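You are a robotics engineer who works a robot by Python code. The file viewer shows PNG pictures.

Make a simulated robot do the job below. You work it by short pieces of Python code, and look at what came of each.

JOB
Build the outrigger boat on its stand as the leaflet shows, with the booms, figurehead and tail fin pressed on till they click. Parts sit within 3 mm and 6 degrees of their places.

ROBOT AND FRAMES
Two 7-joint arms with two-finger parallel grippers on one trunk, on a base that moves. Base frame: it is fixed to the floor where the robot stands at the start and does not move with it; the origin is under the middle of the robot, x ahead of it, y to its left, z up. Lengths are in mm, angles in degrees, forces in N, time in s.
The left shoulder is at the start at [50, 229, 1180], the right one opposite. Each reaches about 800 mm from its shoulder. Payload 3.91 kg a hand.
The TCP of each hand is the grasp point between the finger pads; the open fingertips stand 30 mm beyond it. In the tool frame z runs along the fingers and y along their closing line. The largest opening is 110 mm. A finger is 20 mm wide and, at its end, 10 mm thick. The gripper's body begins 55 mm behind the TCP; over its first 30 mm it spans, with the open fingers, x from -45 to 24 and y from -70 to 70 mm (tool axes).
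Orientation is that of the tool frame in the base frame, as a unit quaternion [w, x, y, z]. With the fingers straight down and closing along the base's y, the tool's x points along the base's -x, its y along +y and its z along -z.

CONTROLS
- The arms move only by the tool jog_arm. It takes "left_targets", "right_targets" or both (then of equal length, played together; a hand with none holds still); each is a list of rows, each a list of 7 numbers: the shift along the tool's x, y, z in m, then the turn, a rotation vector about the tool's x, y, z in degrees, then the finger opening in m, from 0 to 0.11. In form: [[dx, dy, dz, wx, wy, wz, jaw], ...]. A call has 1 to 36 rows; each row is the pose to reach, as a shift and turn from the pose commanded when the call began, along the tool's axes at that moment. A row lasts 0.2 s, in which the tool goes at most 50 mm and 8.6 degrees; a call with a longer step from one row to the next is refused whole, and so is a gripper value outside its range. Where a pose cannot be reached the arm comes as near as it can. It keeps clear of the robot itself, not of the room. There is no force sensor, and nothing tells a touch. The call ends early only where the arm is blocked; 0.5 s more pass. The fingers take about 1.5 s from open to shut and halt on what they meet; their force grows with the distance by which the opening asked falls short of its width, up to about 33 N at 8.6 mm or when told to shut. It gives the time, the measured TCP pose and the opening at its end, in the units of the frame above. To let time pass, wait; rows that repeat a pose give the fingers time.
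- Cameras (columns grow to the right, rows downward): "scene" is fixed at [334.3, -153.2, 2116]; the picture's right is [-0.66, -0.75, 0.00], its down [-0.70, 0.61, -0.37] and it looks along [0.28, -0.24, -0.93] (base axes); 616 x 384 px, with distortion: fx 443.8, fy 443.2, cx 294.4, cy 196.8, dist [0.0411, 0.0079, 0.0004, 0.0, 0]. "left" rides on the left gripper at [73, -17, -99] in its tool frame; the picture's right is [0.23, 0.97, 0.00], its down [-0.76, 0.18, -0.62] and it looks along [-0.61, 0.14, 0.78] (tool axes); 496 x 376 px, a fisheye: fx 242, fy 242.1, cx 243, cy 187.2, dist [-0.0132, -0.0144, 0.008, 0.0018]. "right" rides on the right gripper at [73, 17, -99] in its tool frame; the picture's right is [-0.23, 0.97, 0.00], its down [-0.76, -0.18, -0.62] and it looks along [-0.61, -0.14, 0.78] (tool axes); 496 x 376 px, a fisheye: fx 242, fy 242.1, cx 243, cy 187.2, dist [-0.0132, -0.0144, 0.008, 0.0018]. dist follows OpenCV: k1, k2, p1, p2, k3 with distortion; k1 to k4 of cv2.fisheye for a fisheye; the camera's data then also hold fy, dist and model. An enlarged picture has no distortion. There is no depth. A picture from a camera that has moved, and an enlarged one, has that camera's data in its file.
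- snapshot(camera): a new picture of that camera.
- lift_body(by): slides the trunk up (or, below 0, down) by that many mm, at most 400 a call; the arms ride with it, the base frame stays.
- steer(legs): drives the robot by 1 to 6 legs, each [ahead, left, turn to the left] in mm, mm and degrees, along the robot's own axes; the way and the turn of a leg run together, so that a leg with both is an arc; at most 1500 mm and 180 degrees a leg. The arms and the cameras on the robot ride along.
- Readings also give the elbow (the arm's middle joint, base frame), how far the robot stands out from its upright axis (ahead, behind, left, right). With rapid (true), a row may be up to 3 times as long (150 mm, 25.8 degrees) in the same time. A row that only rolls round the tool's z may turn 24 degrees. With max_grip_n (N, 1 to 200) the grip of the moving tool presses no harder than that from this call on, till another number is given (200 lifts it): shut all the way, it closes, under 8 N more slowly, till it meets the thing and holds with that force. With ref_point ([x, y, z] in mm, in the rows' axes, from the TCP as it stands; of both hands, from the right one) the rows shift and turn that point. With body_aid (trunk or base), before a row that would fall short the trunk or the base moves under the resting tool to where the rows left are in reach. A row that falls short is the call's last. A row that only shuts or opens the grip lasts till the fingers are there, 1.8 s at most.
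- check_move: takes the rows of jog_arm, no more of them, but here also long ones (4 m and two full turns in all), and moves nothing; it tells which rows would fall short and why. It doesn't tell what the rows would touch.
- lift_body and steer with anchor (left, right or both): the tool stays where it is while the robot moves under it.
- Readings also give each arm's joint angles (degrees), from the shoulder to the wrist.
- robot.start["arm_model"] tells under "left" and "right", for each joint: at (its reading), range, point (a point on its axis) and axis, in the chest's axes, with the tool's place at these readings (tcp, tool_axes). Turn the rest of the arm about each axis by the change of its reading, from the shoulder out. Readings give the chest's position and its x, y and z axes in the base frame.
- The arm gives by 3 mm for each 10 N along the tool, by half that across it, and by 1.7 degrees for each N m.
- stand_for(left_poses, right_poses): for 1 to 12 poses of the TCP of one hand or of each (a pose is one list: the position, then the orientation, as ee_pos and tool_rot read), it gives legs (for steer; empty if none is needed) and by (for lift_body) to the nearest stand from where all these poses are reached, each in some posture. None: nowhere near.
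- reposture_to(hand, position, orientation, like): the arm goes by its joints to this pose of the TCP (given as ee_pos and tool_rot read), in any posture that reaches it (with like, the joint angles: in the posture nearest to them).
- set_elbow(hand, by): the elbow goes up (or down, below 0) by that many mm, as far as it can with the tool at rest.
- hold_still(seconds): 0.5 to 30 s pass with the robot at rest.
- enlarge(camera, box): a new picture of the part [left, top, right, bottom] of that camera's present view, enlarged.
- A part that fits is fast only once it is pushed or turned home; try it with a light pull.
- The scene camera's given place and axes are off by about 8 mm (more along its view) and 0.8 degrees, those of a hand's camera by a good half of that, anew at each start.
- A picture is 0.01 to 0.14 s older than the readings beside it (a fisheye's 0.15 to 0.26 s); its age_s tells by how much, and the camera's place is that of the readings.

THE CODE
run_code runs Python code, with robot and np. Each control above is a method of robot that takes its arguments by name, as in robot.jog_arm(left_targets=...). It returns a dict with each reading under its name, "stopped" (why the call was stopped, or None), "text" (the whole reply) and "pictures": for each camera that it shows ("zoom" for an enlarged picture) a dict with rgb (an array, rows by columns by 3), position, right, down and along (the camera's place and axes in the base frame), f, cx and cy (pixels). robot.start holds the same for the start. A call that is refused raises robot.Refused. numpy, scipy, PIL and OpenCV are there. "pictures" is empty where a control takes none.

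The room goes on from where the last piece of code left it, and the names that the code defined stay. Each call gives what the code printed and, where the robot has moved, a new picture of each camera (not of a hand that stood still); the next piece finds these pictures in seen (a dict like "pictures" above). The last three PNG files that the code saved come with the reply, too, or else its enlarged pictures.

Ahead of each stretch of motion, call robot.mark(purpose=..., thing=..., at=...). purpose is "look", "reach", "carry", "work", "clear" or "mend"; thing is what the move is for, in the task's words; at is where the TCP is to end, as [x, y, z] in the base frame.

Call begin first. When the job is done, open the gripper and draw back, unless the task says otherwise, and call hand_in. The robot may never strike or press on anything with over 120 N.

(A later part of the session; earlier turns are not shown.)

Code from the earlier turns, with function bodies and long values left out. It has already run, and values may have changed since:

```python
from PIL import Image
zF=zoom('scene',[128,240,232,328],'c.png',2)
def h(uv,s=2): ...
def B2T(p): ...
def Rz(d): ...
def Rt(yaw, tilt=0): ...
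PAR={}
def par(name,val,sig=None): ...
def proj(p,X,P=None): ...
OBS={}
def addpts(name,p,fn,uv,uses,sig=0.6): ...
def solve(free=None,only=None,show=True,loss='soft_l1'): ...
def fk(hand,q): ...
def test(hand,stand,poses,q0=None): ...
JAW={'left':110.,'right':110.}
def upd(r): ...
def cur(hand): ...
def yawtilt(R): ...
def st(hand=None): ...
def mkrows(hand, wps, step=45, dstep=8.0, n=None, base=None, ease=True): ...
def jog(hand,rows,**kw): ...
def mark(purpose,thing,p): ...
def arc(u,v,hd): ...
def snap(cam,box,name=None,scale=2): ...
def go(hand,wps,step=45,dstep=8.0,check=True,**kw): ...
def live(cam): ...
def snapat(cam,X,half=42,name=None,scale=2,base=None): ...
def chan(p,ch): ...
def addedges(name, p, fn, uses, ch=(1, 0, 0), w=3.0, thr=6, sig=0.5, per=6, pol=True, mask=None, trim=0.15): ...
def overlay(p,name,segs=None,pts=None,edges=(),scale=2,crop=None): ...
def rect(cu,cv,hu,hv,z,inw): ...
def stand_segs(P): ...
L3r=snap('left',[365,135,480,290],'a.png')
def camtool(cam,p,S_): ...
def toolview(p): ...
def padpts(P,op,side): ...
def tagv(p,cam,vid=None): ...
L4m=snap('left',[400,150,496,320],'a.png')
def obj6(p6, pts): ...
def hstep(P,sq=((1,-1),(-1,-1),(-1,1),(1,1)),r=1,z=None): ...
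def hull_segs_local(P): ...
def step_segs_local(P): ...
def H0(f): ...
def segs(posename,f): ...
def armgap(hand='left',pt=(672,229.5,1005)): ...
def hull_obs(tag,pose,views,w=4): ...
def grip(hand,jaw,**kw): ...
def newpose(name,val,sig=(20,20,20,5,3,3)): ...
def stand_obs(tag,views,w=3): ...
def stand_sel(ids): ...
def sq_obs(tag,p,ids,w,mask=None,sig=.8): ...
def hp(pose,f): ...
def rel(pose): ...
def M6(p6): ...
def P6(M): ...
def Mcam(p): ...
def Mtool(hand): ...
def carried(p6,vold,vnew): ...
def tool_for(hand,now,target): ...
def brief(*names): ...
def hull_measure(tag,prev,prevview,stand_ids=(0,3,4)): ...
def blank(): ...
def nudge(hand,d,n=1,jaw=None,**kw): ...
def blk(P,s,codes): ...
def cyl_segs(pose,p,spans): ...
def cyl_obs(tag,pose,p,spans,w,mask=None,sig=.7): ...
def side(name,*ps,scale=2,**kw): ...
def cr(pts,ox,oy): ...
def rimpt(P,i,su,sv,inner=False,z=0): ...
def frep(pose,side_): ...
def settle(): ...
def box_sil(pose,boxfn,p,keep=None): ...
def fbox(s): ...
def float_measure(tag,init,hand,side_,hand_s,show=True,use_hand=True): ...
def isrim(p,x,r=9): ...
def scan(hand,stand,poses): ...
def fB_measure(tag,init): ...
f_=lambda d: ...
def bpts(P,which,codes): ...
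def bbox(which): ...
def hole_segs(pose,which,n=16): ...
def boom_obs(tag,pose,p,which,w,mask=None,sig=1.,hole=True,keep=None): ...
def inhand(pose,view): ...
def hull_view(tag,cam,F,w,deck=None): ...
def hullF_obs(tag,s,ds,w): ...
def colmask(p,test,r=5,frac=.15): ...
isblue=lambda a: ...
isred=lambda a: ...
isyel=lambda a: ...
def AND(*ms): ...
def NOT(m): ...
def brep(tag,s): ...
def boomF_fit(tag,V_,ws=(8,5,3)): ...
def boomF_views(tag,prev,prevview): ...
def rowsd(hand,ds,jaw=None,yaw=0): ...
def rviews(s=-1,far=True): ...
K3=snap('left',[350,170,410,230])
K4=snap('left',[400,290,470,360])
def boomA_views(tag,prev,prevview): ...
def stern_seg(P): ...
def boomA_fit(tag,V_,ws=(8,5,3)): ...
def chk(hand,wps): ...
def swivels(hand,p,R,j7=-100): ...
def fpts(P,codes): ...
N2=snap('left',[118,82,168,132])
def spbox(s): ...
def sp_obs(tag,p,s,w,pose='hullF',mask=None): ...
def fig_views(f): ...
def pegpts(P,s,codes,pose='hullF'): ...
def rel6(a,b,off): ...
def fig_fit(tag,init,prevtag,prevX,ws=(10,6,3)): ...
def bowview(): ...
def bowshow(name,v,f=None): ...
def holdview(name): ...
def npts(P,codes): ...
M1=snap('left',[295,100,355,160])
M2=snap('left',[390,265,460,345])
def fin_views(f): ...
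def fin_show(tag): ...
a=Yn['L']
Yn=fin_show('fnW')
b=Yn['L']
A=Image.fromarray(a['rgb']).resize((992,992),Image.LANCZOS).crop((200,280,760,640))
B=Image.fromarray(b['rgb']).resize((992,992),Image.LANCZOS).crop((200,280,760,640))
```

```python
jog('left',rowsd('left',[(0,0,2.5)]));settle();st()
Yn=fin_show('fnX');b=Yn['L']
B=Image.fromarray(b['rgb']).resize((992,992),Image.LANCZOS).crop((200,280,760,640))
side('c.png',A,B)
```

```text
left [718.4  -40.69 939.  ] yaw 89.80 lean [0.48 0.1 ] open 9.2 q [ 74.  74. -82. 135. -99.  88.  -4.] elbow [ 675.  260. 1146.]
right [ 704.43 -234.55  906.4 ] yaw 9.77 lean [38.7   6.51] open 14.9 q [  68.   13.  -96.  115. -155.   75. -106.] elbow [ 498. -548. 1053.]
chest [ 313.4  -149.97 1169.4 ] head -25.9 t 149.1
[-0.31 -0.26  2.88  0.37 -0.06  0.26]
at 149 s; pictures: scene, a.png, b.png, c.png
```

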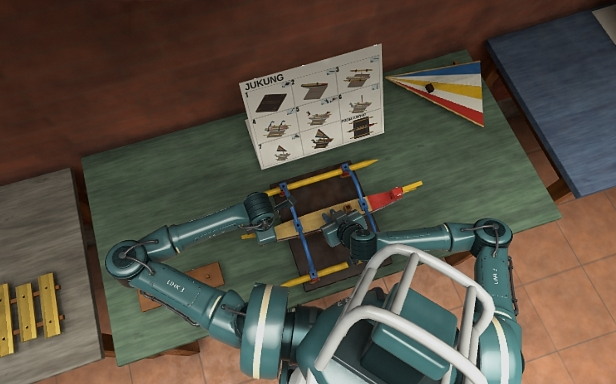

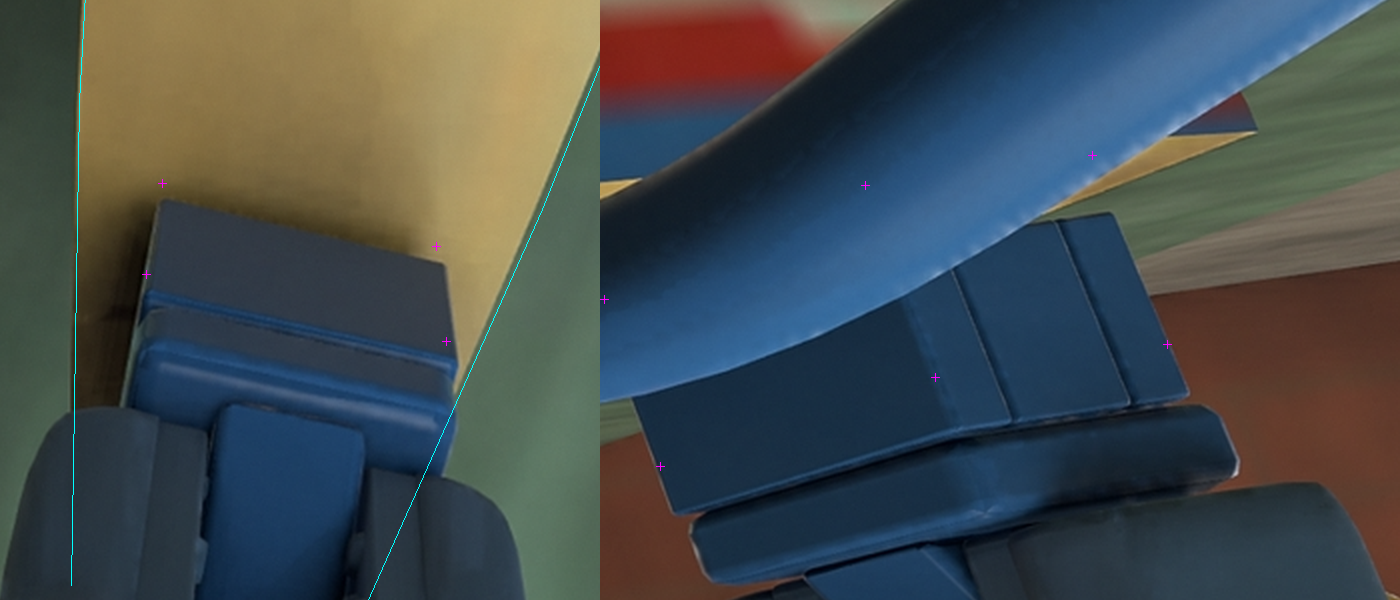

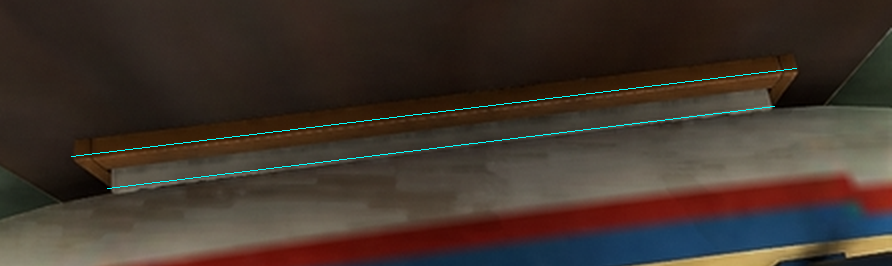

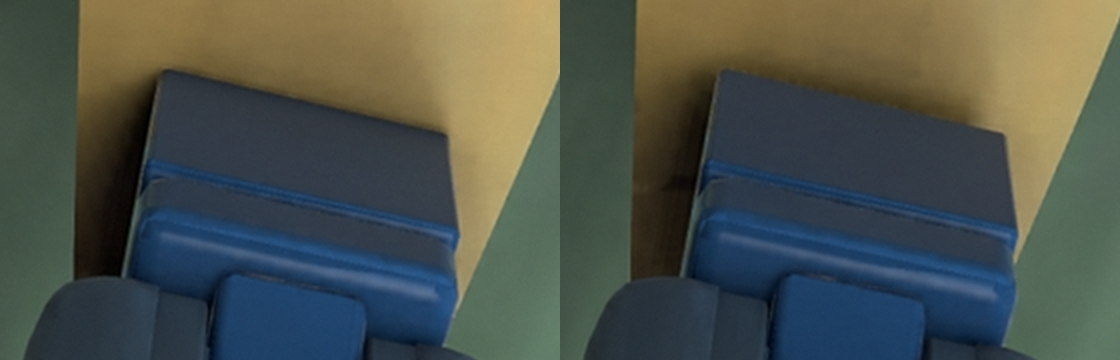

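```python
mark('mend','tail fin',(717.8,-40.5,934.5))
jog('left',rowsd('left',[(0,0,8),(0,0,20),(0,0,28),(0,0,28),(0,0,21),(0,0,14),(0,0,8),(0,0,2),(0,0,-3),(0,0,-8),(0,0,-13)]));settle();st()
Yn=fin_show('fnY');a=Yn['L'];aR=Yn['R'];aK=snap('right',[60,0,380,110])
```

```text
left [717.68 -40.77 933.4 ] yaw 89.80 lean [0.44 0.25] open 9.2 q [  72.   74.  -81.  134. -100.   88.   -5.] elbow [ 676.  259. 1142.]
right [ 704.3  -234.49  906.3 ] yaw 9.83 lean [38.77  6.68] open 14.9 q [  68.   13.  -96.  115. -155.   74. -106.] elbow [ 498. -548. 1053.]
chest [ 312.36 -149.54 1171.7 ] head -25.9 t 152.1
[-0.17  0.04 -2.98  0.33  0.05  0.52]
at 152 s; pictures: scene, left, a.png, b.png
```

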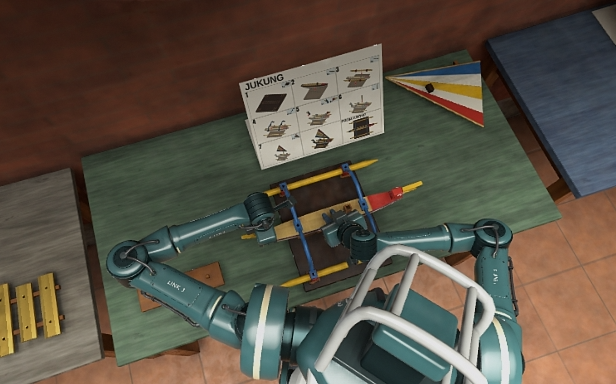

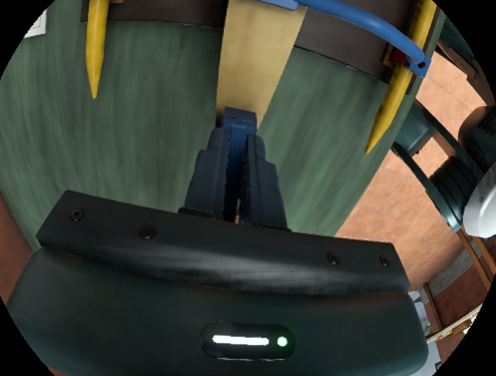

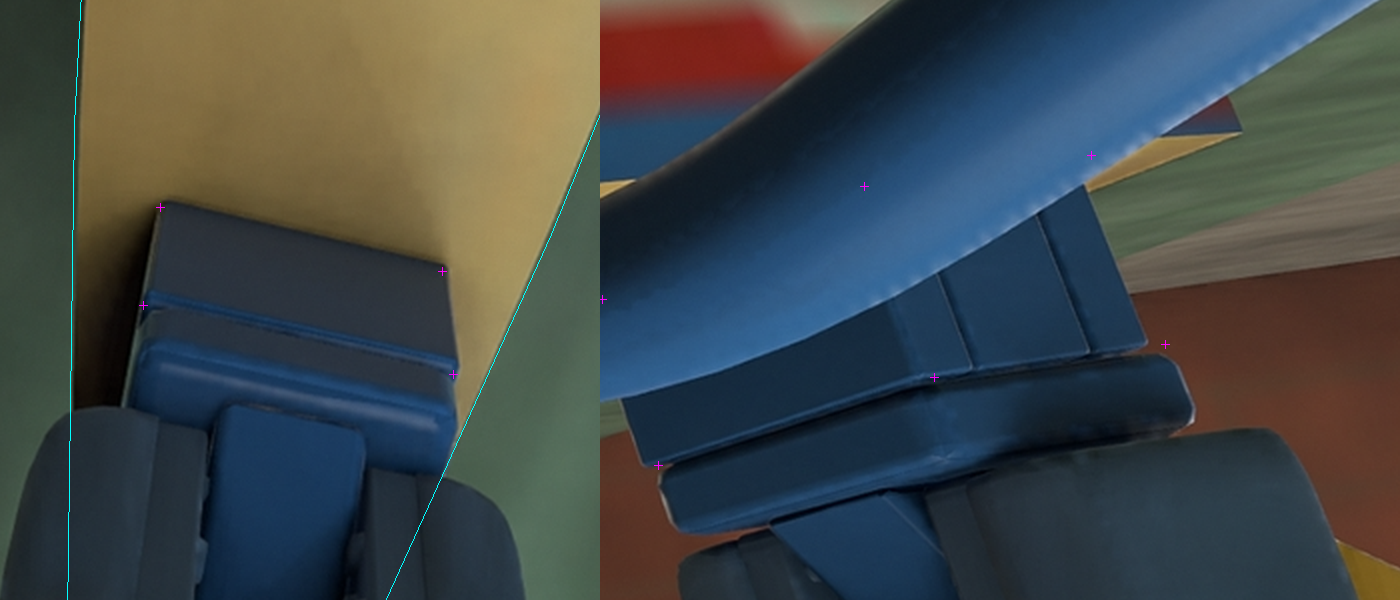

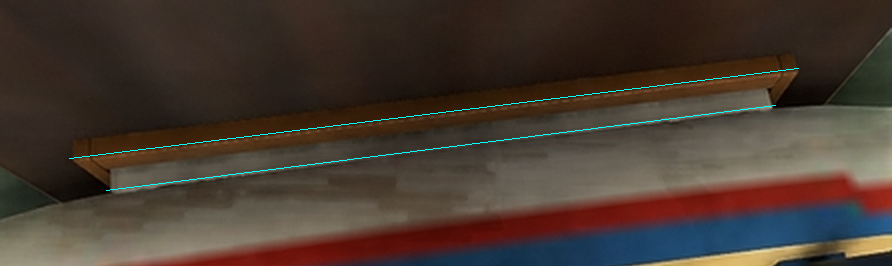

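```python
mark('work','tail fin',(717.8,-40.5,936.5))
L=rowsd('left',[(0,0,4),(0,0,8),(0,0,9.5),(0,0,11.8)])
Rr=rowsd('right',[(-.3,0,2),(-.8,-.2,5),(-.9,-.2,6.5),(-.9,-.2,6.5)])
r=upd(robot.jog_arm(left_targets=L,right_targets=Rr));print(r['stopped']);settle();st()
Yn=fin_show('fnZ');b=Yn['L'];bK=snap('right',[60,0,380,110])
A=Image.fromarray(a['rgb']).resize((992,992),Image.LANCZOS).crop((200,280,760,640));B=Image.fromarray(b['rgb']).resize((992,992),Image.LANCZOS).crop((200,280,760,640))
side('c.png',A,B)
side('b.png',overlay(aK,None,scale=3,crop=(900,700,1488,1100)),overlay(bK,None,scale=3,crop=(900,700,1488,1100)))
```

```text
None
left [718.8  -41.39 937.7 ] yaw 89.80 lean [0.06 0.51] open 9.2 q [ 72.  74. -81. 134. -99.  88.  -4.] elbow [ 677.  255. 1140.]
right [ 704.4  -234.99  908.4 ] yaw 9.67 lean [38.19  6.7 ] open 14.8 q [  69.   13.  -96.  115. -154.   75. -107.] elbow [ 496. -543. 1054.]
chest [ 313.87 -150.31 1170.1 ] head -25.9 t 153.8
[1.37 0.26 0.46 0.37 0.17 0.81]
at 154 s; pictures: scene, a.png, c.png, b.png
```

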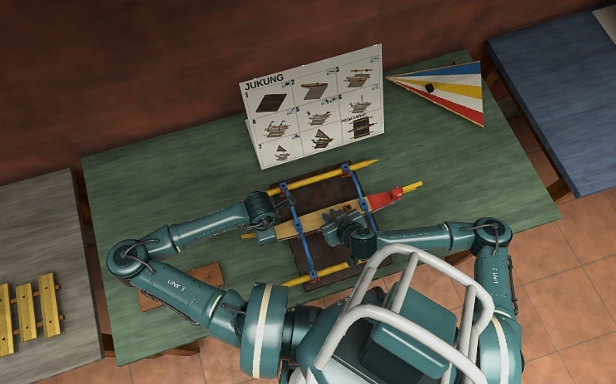

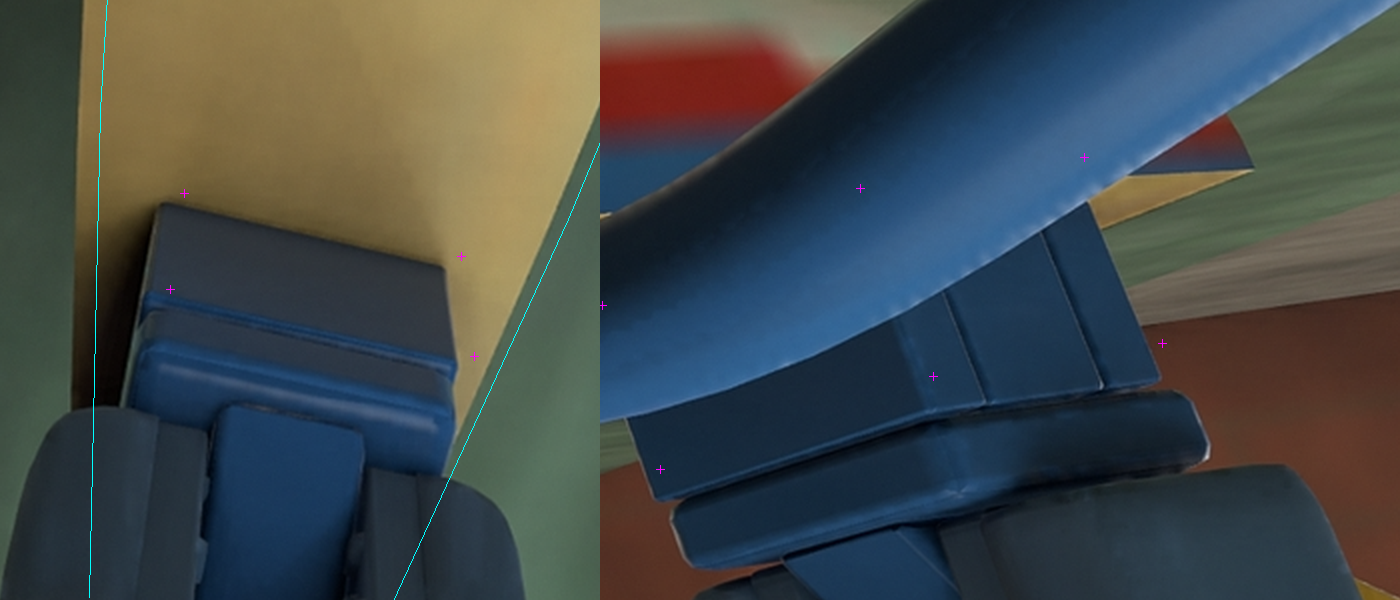

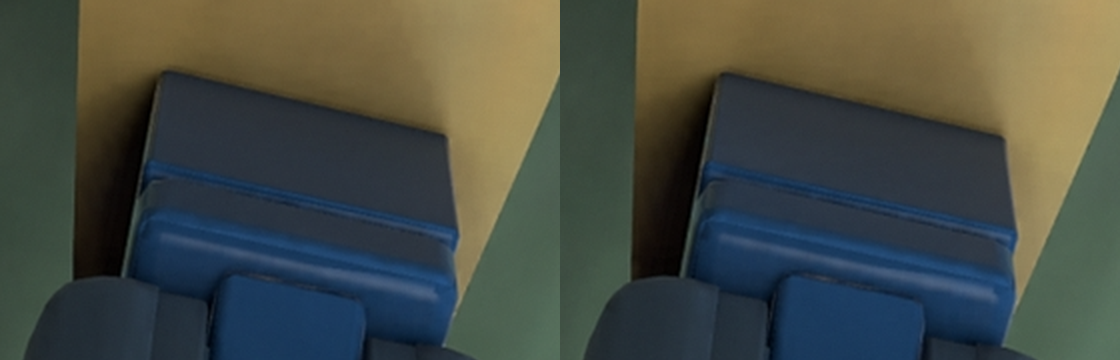

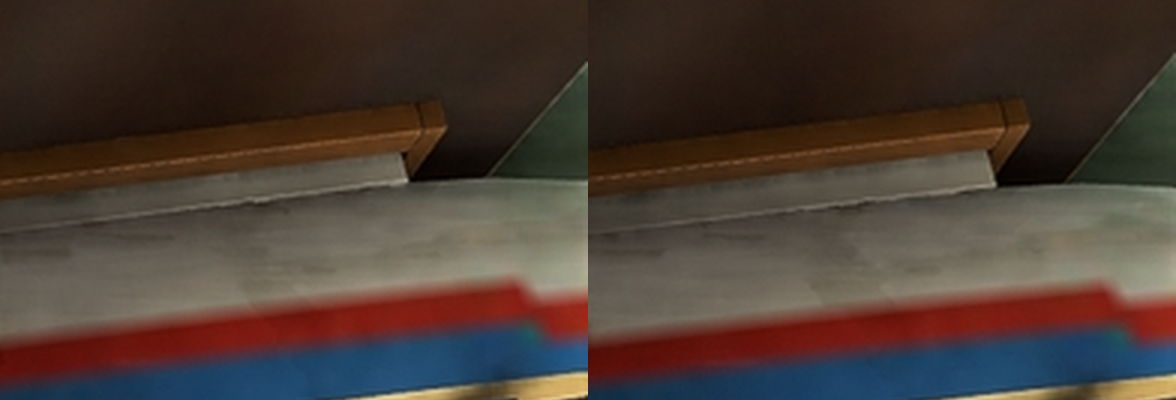

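```python
for k in ['M1','M2','N2','K3','K4','L3r','L4m','zF','zD']:
    p=globals()[k];print(k,np.round(B2T(np.array(p['position']))),p['rgb'].shape,p.get('model'),round(p['f']),[kk for kk in p if kk not in('position','right','down','along','f','cx','cy','fy','dist','model','age_s','rgb')])
side('a.png',M1,M2,N2,scale=1);side('b.png',K3,K4,L3r,scale=1);side('c.png',L4m,zF,scale=1)
```

```text
M1 [ 602.  132. 1014.] (496, 496, 3) None 1605 ['cam', 'vid', 'R0', 'avg', 'tool']
M2 [ 602.  132. 1014.] (496, 496, 3) None 282 ['cam', 'vid', 'R0', 'avg', 'tool']
N2 [ 591.  291. 1008.] (496, 496, 3) None 1695 ['cam', 'vid', 'R0', 'avg', 'tool']
K3 [ 805.  413. 1009.] (496, 496, 3) None 1331 ['cam', 'vid', 'R0', 'avg', 'tool']
K4 [ 805.  413. 1009.] (496, 496, 3) None 310 ['cam', 'vid', 'R0', 'avg', 'tool']
L3r [ 749. -186. 1101.] (496, 496, 3) None 416 ['cam', 'vid', 'R0', 'avg', 'tool']
L4m [1019.  107. 1050.] (496, 496, 3) None 205 ['cam', 'vid', 'R0', 'avg', 'tool']
zF [ 368.  -12. 2116.] (385, 616, 3) None 1946 ['cam', 'vid', 'R0']
zD [ 368.  -12. 2116.] (385, 616, 3) None 2014 ['cam', 'vid', 'R0']
at 154 s; pictures: a.png, b.png, c.png
```

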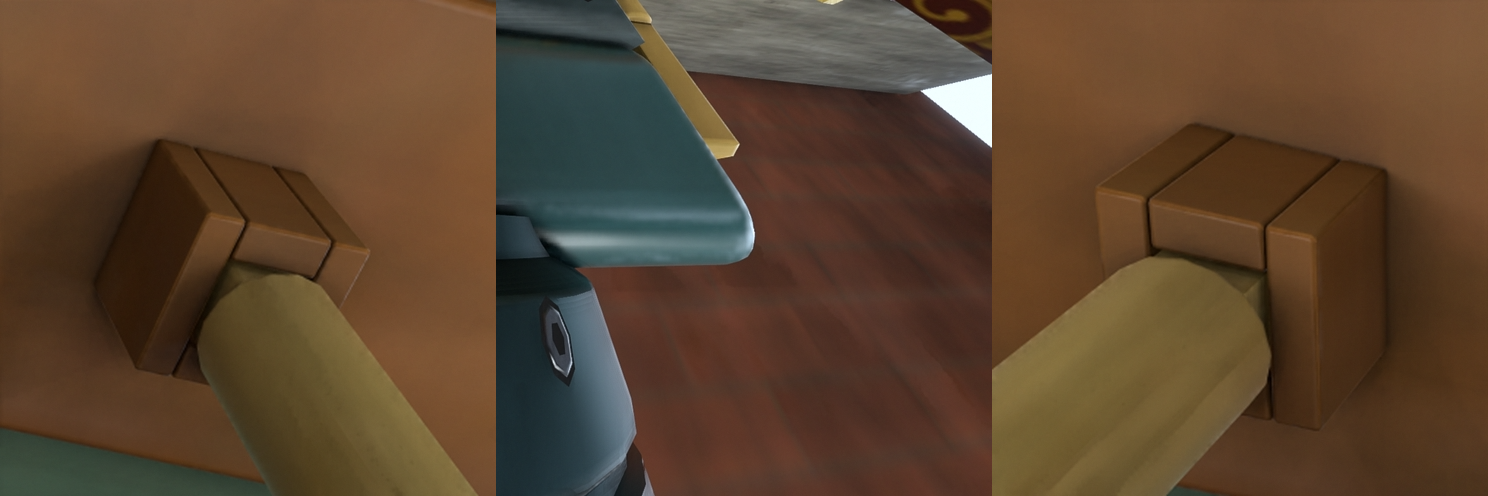

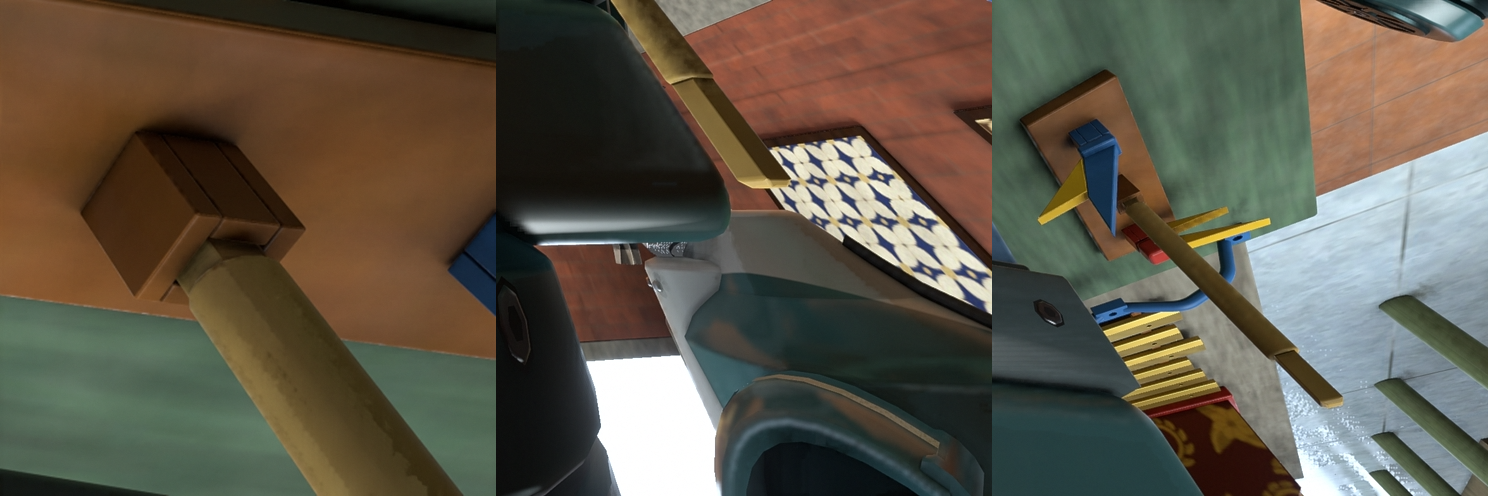

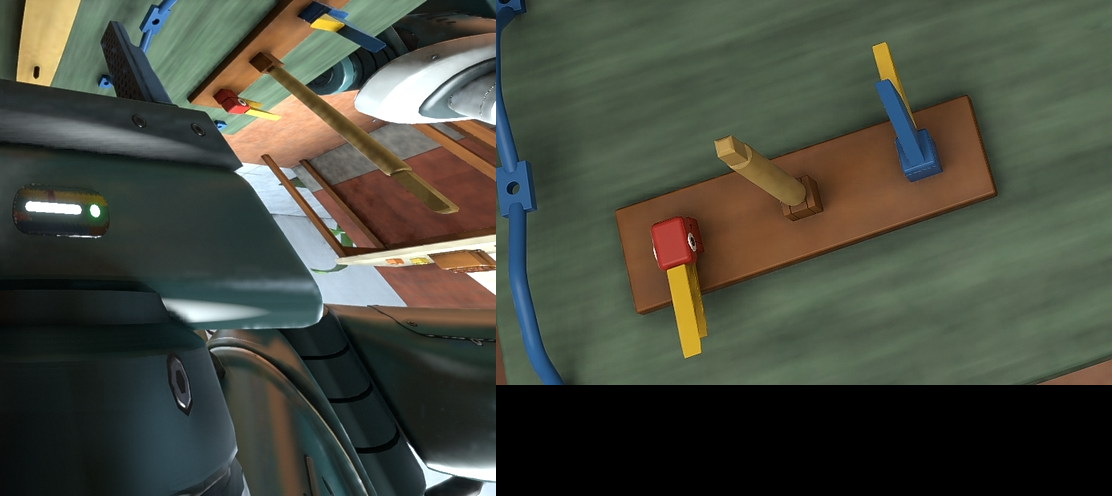

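```python
print(PAR['hstep'])
side('a.png',M1,N2,scale=2);side('b.png',K3,K4,scale=2);side('c.png',overlay(M2,None,scale=4,crop=(300,0,1200,900)),overlay(L3r,None,scale=4,crop=(1000,1200,1600,1800)))
```

```text
[-50.25   9.27   5.55  28.3 ]
at 154 s; pictures: a.png, b.png, c.png
```

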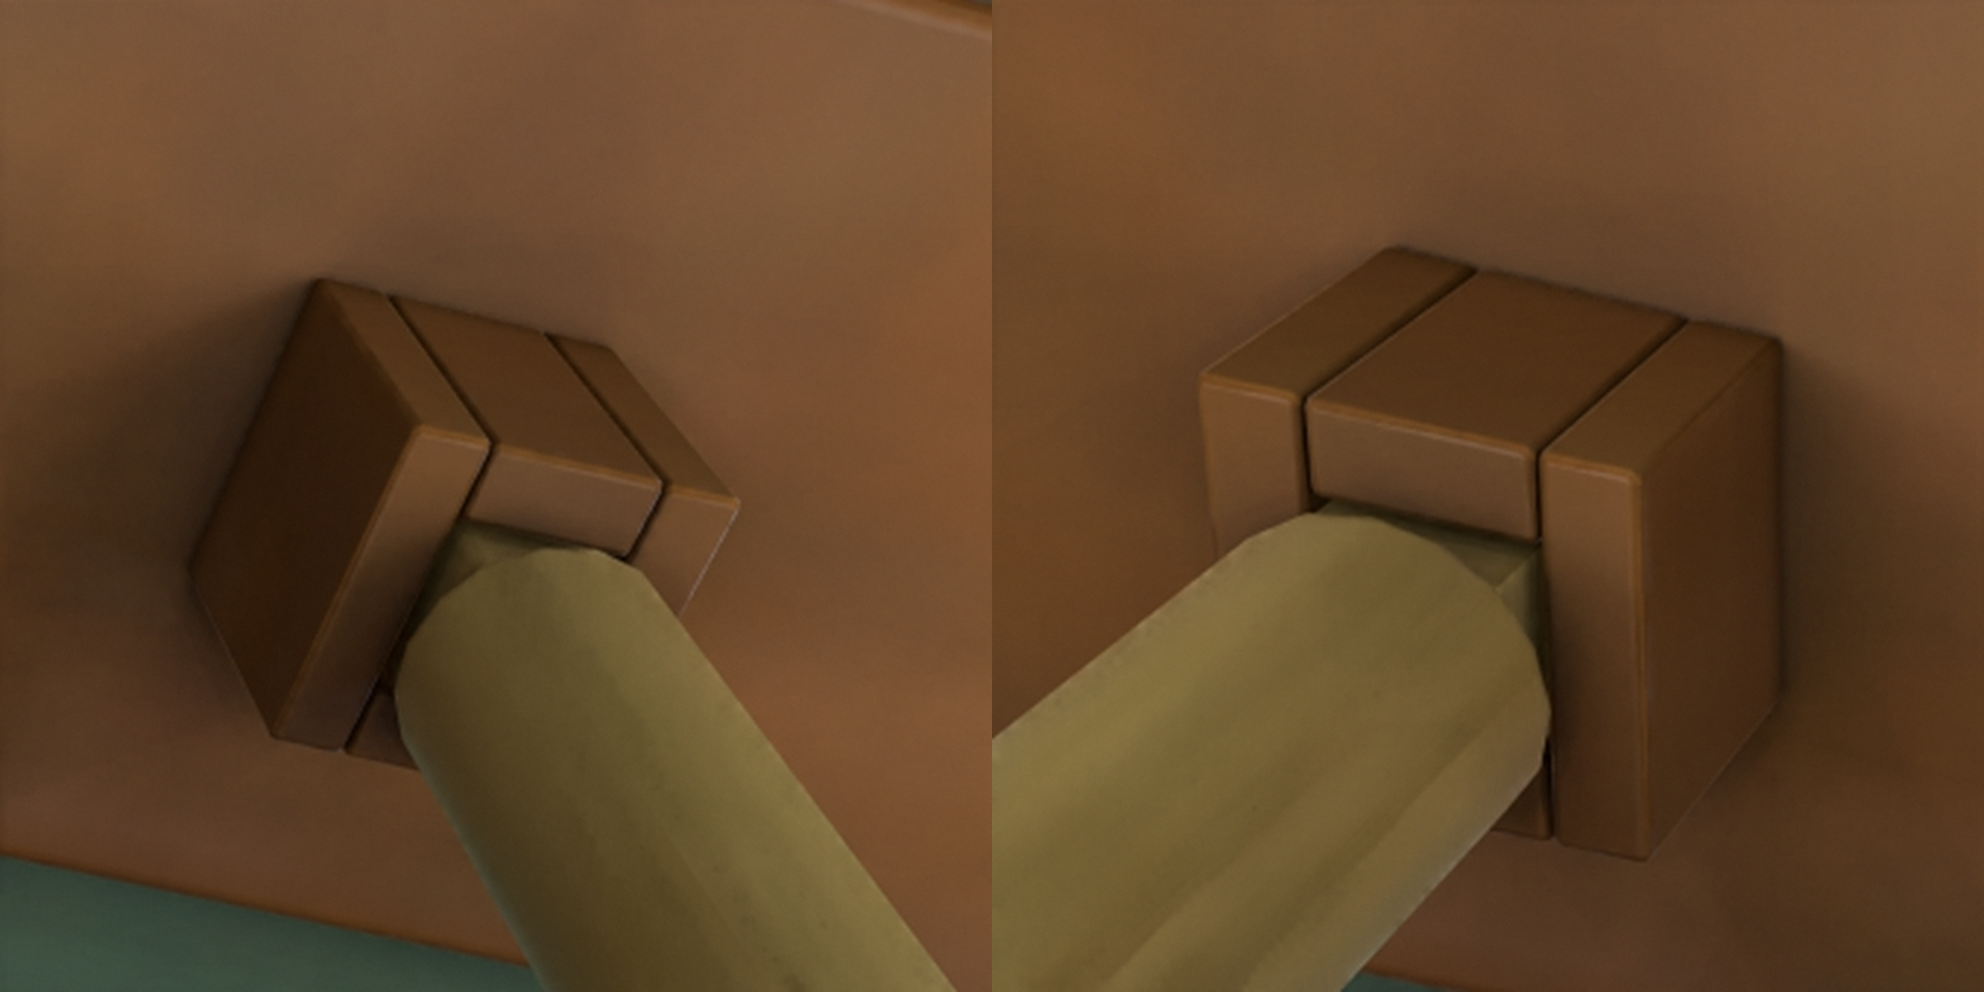

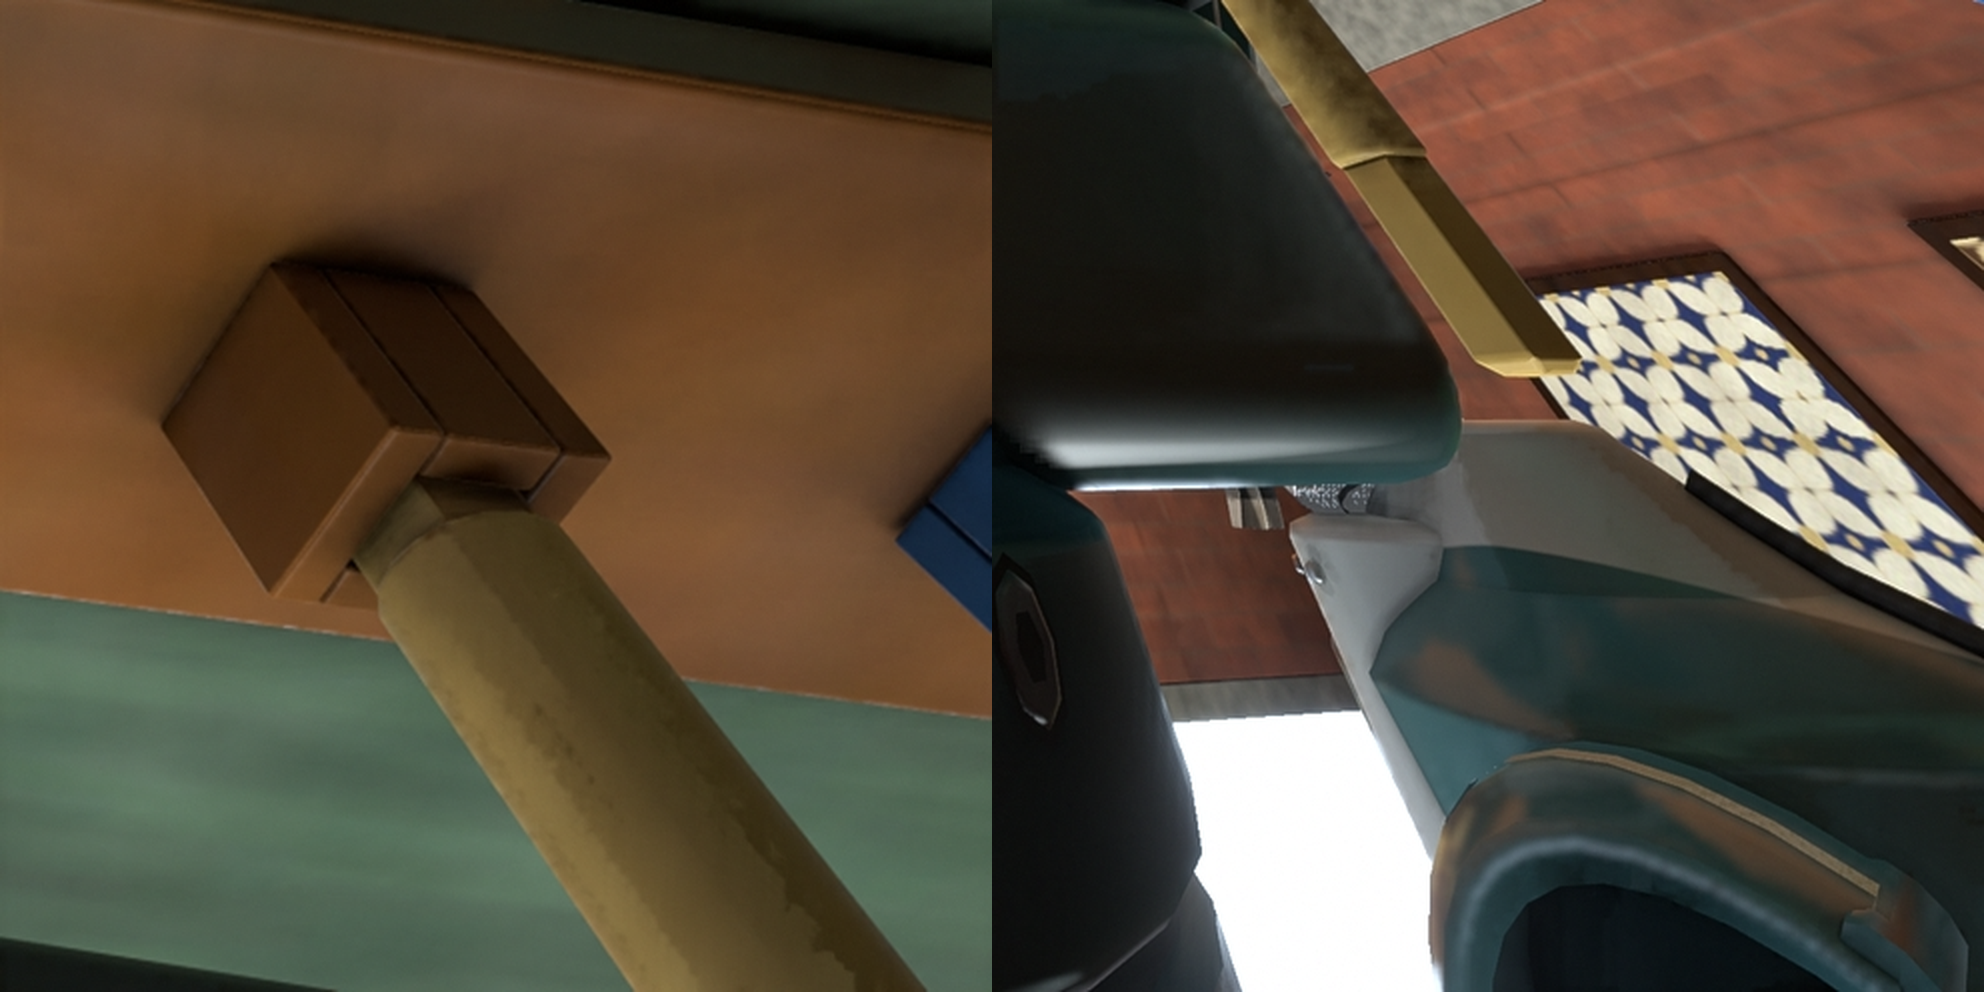

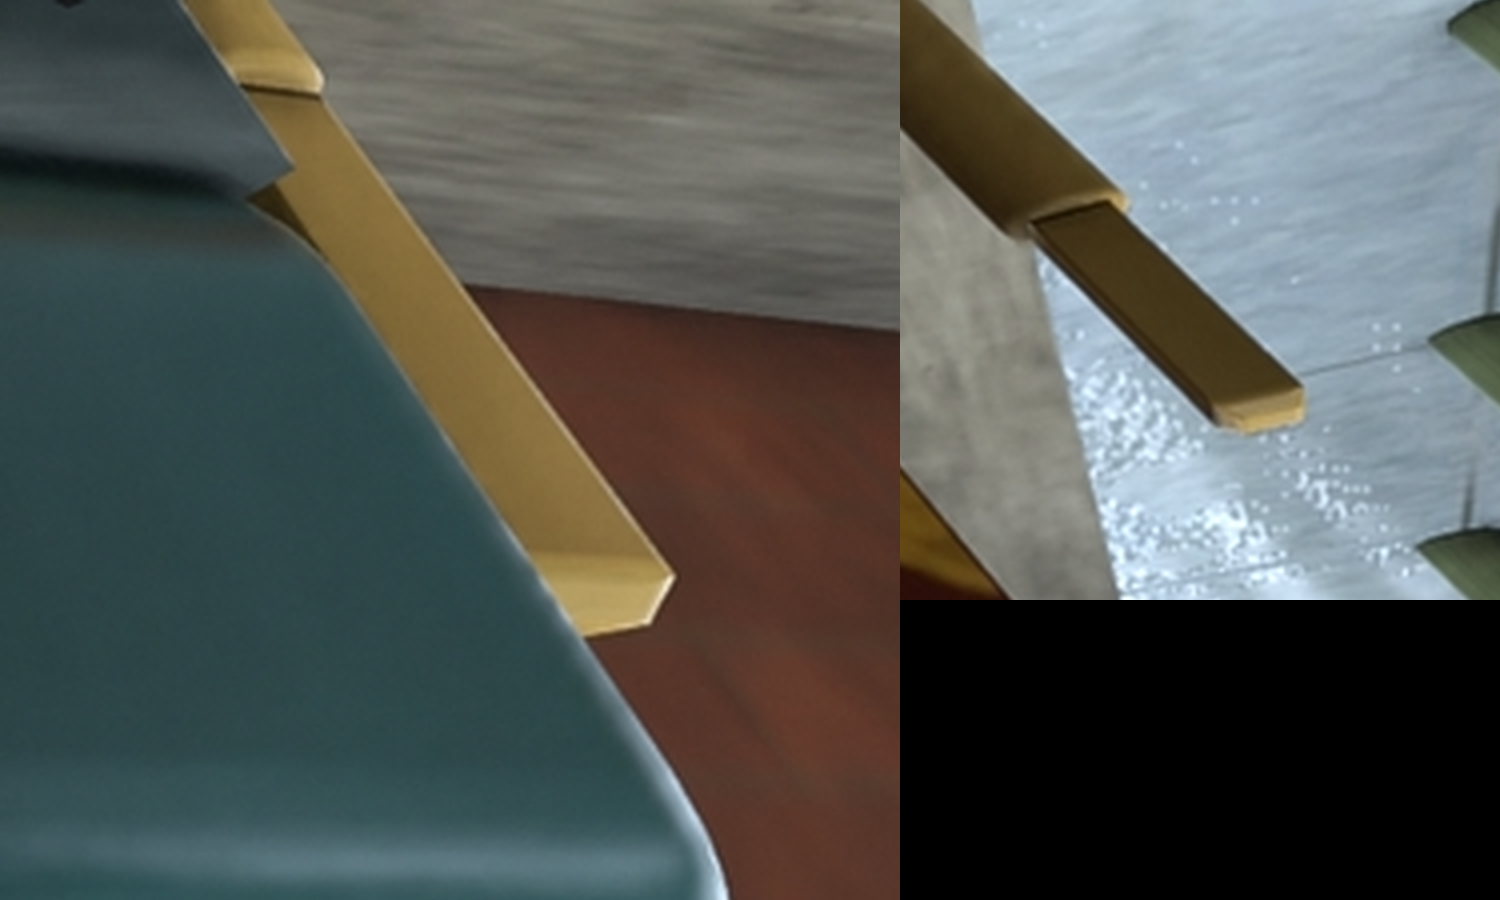

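```python
newpose('sk',[672,229.5,816,0,0,0],(10,10,5,5,.2,.2));par('skd',[10,20],5)
def skp(L): return lambda P:obj6(P['sk'],[((1 if s[0]=='+' else -1)*P['skd'][0],(1 if s[1]=='+' else -1)*P['skd'][0],P['skd'][1] if s[2]=='t' else 0) for s in L])
addpts('ms_M1',M1,skp(['--t','-+t','+-t','--b','-+b','+-b']),h([(417,426),(741,500),(272,738),(317,278),(612,347),(189,572)]),['sk','skd'],1.2)
addpts('ms_N2',N2,skp(['--t','-+t','++t','--b','-+b','++b']),h([(208,374),(650,472),(656,862),(400,245),(791,342),(788,703)]),['sk','skd'],1.2)
addpts('ms_K3',K3,skp(['++t','+-t','-+t','++b','+-b','-+b']),h([(397,426),(611,456),(271,594),(274,263),(472,288),(163,425)]),['sk','skd'],1.2)
solve(free=['sk','v_'+M1['vid'],'v_'+N2['vid'],'v_'+K3['vid']],show=['sk'],only=['ms_'])
newpose('ma0',[672,229.5,816,0,0,0],(10,10,.01,5,3,3));par('ma',[4.5,155,187,190,3],[2,20,20,20,2])  # tenon half, shoulder, chamfer start, top, top half
def mpts(P,L):
    hw,zs,zc,zt,ht=P['ma'];o=[]
    for s in L:
        w=ht if s[2]=='t' else hw;o.append(((1 if s[0]=='+' else -1)*w,(1 if s[1]=='+' else -1)*w,dict(s=zs,c=zc,t=zt)[s[2]]))
    return o
mp=lambda pose,L:hp(pose,lambda P:mpts(P,L))
addpts('mt_K4',K4,mp('ma0',['-+c','++c','+-c','-+s','++s','+-s','-+t','+-t']),h([(483,360),(546,357),(590,359),(354,168),(393,158),(431,157),(511,376),(584,372)]),['ma0','ma'],1.2)
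addpts('mt_M2',M2,mp('ma0',['-+c','-+t','-+s']),h([(976,576),(950,624),(622,97)],4),['ma0','ma'],1.2)
print(proj(L3r,mp('ma0',['--s','+-s'])(PAR))*4)
OBS['mt_base']=(lambda P:np.r_[(P['ma0'][:2]-P['sk'][:2])/.5],{'ma0','sk'})
solve(free=['ma'],only=['mt_'])
print(proj(L3r,mp('ma0',['--s','+-s','--c','+-c'])(PAR))*4)
```

```text
sk [672.18 229.58 815.58   0.82  -0.16   0.12] +- [0.29 0.3  0.48 0.17 0.13 0.13]
skd [10.22 23.22] +- [0.03 0.15]
{'ms_M1': 0.46, 'ms_N2': 0.74, 'ms_K3': 0.53}
[[1175.41 1374.72]
 [1103.77 1394.47]]
ma [  4.8  159.76 186.72 188.33   3.19] +- [0.11 0.17 0.12 0.13 0.13]
ma0 [672.13 229.71 816.     0.55  -0.5    0.78] +- [0.48 0.49 0.01 2.13 0.2  0.25]
{'mt_K4': 1.09, 'mt_M2': 1.08, 'mt_base': 0.2}
[[1216.82 1394.53]
 [1138.8  1416.46]
 [1414.91 1579.34]
 [1326.59 1600.24]]
at 154 s; pictures: none, as the robot has not moved
```

```python
here=(314,-150,-26,1172)
for cz in (1172,1230,1280):
  for yw in (90,180,0):
    scan('left',here[:3]+(cz,),[(f'pre{yw}',(672,229.5,1055),Rt(yw)),('grasp',(672,229.5,1009),Rt(yw)),('mid',(680,0,1125),Rt(yw)),('hov',(719,-288,1112),Rt(yw)),('fin',(719,-288,1071),Rt(yw))])
z1=snap('scene',[378,48,498,140]);side('a.png',z1,scale=2)
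z2=snap('scene',[412,74,448,102]);side('b.png',z2,scale=2)
```

```text
left (314, -150, -26, 1172) pre90:12(-68) grasp:13(-67) mid:6(-3) hov:27(8) fin:29(10)
left (314, -150, -26, 1172) pre180:12(22) grasp:13(23) mid:6(87) hov:27(97) fin:29(100)
left (314, -150, -26, 1172) pre0:14(-156) grasp:13(-156) mid:6(-93) hov:27(-82) fin:29(-80)
left (314, -150, -26, 1230) pre90:13(-66) grasp:13(-65) mid:2(-5) hov:29(11) fin:31(12)
left (314, -150, -26, 1230) pre180:13(24) grasp:13(25) mid:2(85) hov:30(101) fin:31(102)
left (314, -150, -26, 1230) pre0:13(-156) grasp:13(-155) mid:2(-95) hov:29(-79) fin:31(-78)
left (314, -150, -26, 1280) pre90:13(-65) grasp:15(-61) mid:X(-6) hov:31(13) fin:33(13)
left (314, -150, -26, 1280) pre180:13(25) grasp:15(29) mid:X(84) hov:31(103) fin:33(103)
left (314, -150, -26, 1280) pre0:13(-155) grasp:15(-151) mid:X(-96) hov:31(-77) fin:33(-77)
at 154 s; pictures: a.png, b.png
```

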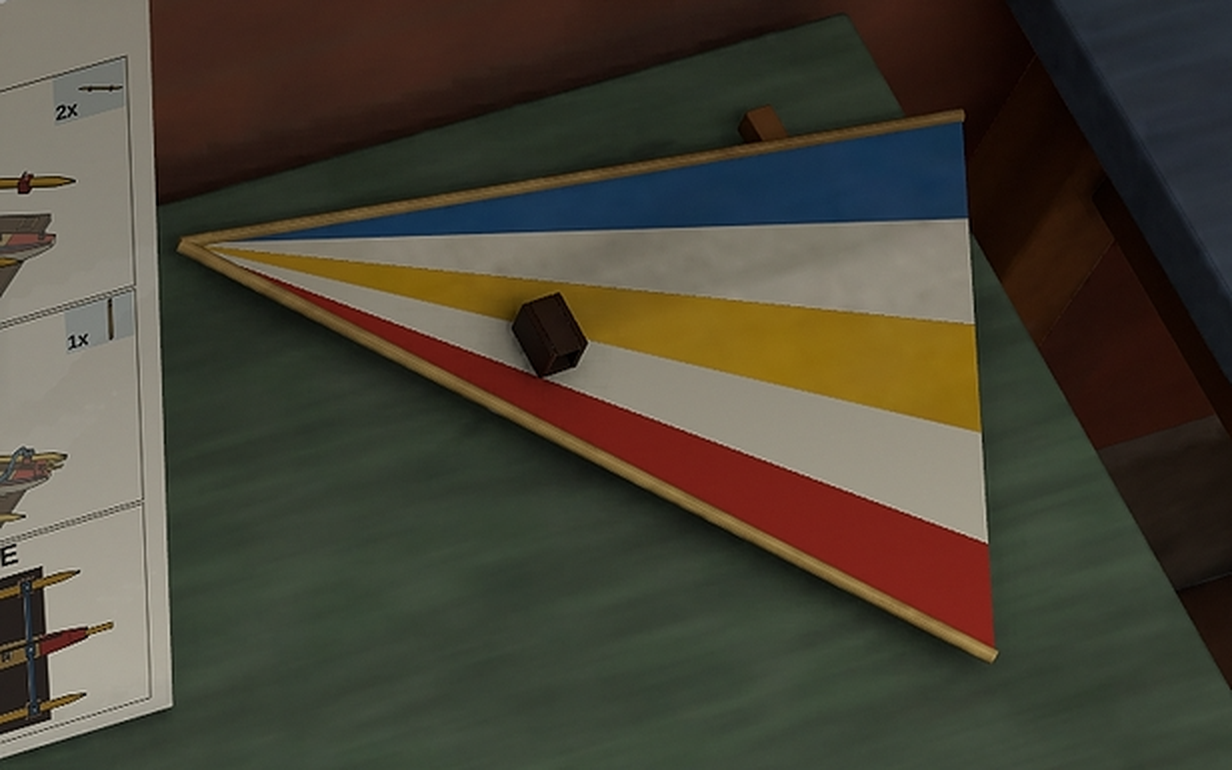

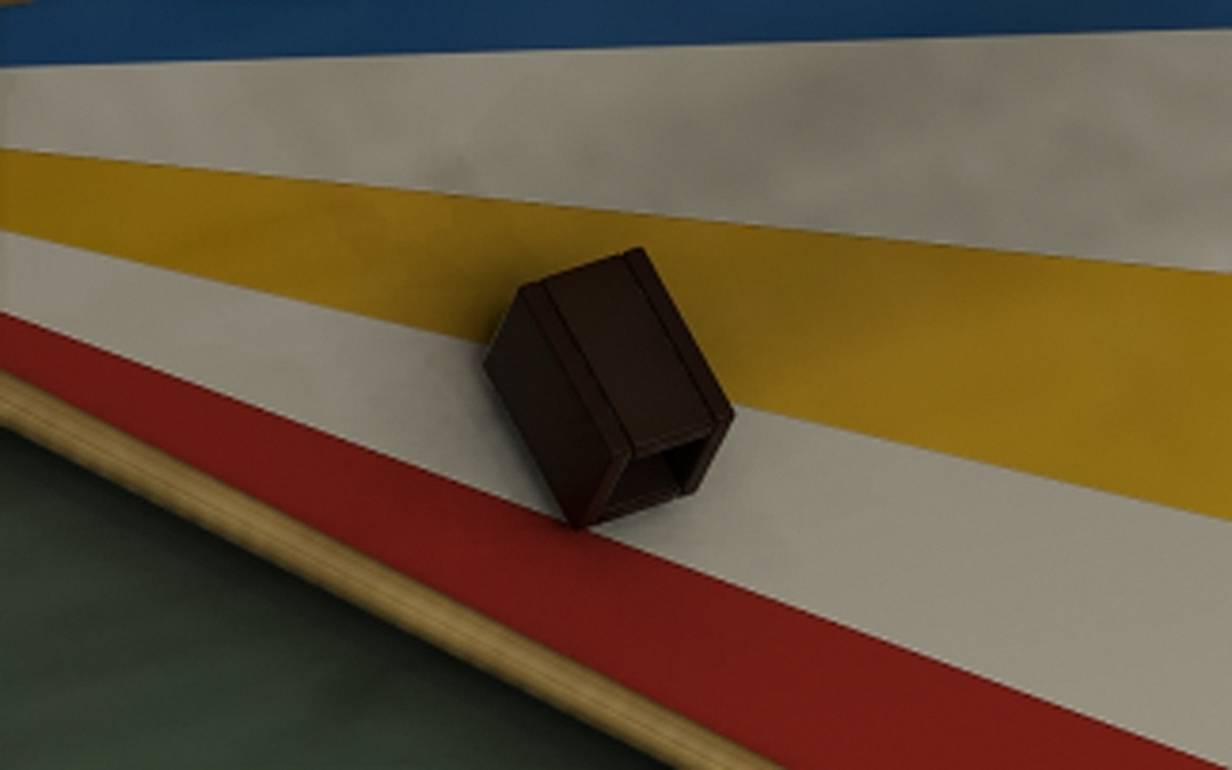

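```python
mark('clear','tail fin',(718,-41,934.5))
r=jog('left',rowsd('left',[(0,0,-3.2)])+rowsd('left',[(0,0,-3.2)],jaw=34));st()
Rm=Rt(90.7)
wl=[((718,-40,985),Rt(90),34),((722,0,1030),Rt(90),34),((700,130,1060),Rm,32),((672.3,229.6,1050),Rm,30)]
wr=[((690,-238,925),Rz(10)@Rt(0,42),14),((660,-262,950),Rz(10)@Rt(0,42),14),((612,-345,972),Rz(10)@Rt(0,35),14),((590,-490,972),Rz(5)@Rt(0,16),14)]
print(len(mkrows('left',wl)),len(mkrows('right',wr)))
n=max(len(mkrows('left',wl)),len(mkrows('right',wr)))+1
L=mkrows('left',wl,n=n);Rr=mkrows('right',wr,n=n)
print(robot.check_move(left_targets=L,right_targets=Rr)['text'])
t,R=cur('left');print(np.round([B2T(t+R@np.array(x[:3])*1000) for x in L]))
t,R=cur('right');print(np.round([B2T(t+R@np.array(x[:3])*1000) for x in Rr]))
```

```text
left [716.97 -39.34 935.5 ] yaw 89.70 lean [0. 0.] open 34.2 q [ 72.  75. -81. 135. -99.  88.  -5.] elbow [ 673.  254. 1141.]
right [ 705.53 -233.54  907.1 ] yaw 9.81 lean [38.18  6.74] open 14.7 q [  68.   13.  -96.  115. -154.   75. -107.] elbow [ 496. -543. 1054.]
chest [ 313.61 -150.21 1170.1 ] head -25.9 t 155.2
9 9
every row is in reach
[[ 717.  -40.  957.]
 [ 719.  -37.  996.]
 [ 722.  -11. 1024.]
 [ 720.   25. 1040.]
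 [ 714.   62. 1051.]
 [ 707.  100. 1058.]
 [ 698.  138. 1060.]
 [ 689.  176. 1058.]
 [ 678.  213. 1054.]
 [ 672.  230. 1050.]]
[[ 693. -237.  922.]
 [ 670. -252.  943.]
 [ 648. -276.  957.]
 [ 630. -304.  966.]
 [ 615. -336.  972.]
 [ 606. -370.  972.]
 [ 598. -404.  972.]
 [ 593. -439.  972.]
 [ 590. -474.  972.]
 [ 590. -490.  972.]]
at 155 s; pictures: scene, left
```

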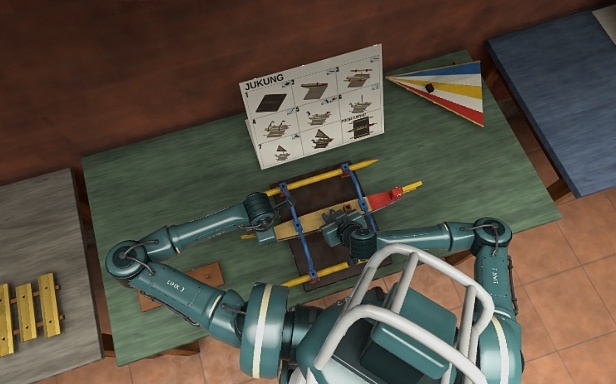

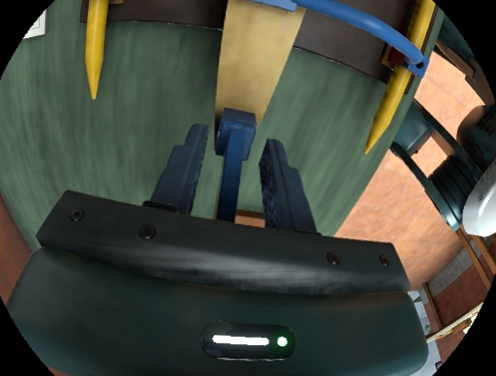

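```python
mark('reach','mast',(672.3,229.6,1050))
r=upd(robot.jog_arm(left_targets=L,right_targets=Rr));JAW['left']=30;print(r['stopped']);settle();st()
FL=live('left');FR=live('right')
T1=snapat('left',obj6(PAR['ma0'],[(0,0,175)])[0],32,base=FL);T2=snapat('left',obj6(PAR['ma0'],[(0,0,20)])[0],25,base=FL)
ALLM=['--c','-+c','+-c','++c','--s','+-s','--t','-+t','+-t','++t']
side('a.png',overlay(T1,None,None,mp('ma0',ALLM)(PAR)),overlay(T2,None,None,skp(['--t','-+t','+-t','++t','--b','+-b'])(PAR)))
Sf=snap('scene',[215,150,435,300]);side('b.png',Sf,scale=2)
```

```text
None
left [ 671.6   228.84 1050.3 ] yaw 90.78 lean [0.38 0.16] open 30.4 q [ 84. 132. -72. 130. -78.  97. -64.] elbow [ 396.  333. 1196.]
right [ 589.81 -491.66  970.6 ] yaw 5.15 lean [15.23  1.33] open 14.8 q [  82.   59.  -85.  128. -104.   79. -142.] elbow [ 307. -684. 1151.]
chest [ 313.97 -150.28 1170.  ] head -25.9 t 158.4
at 158 s; pictures: scene, right, left, a.png, b.png
```

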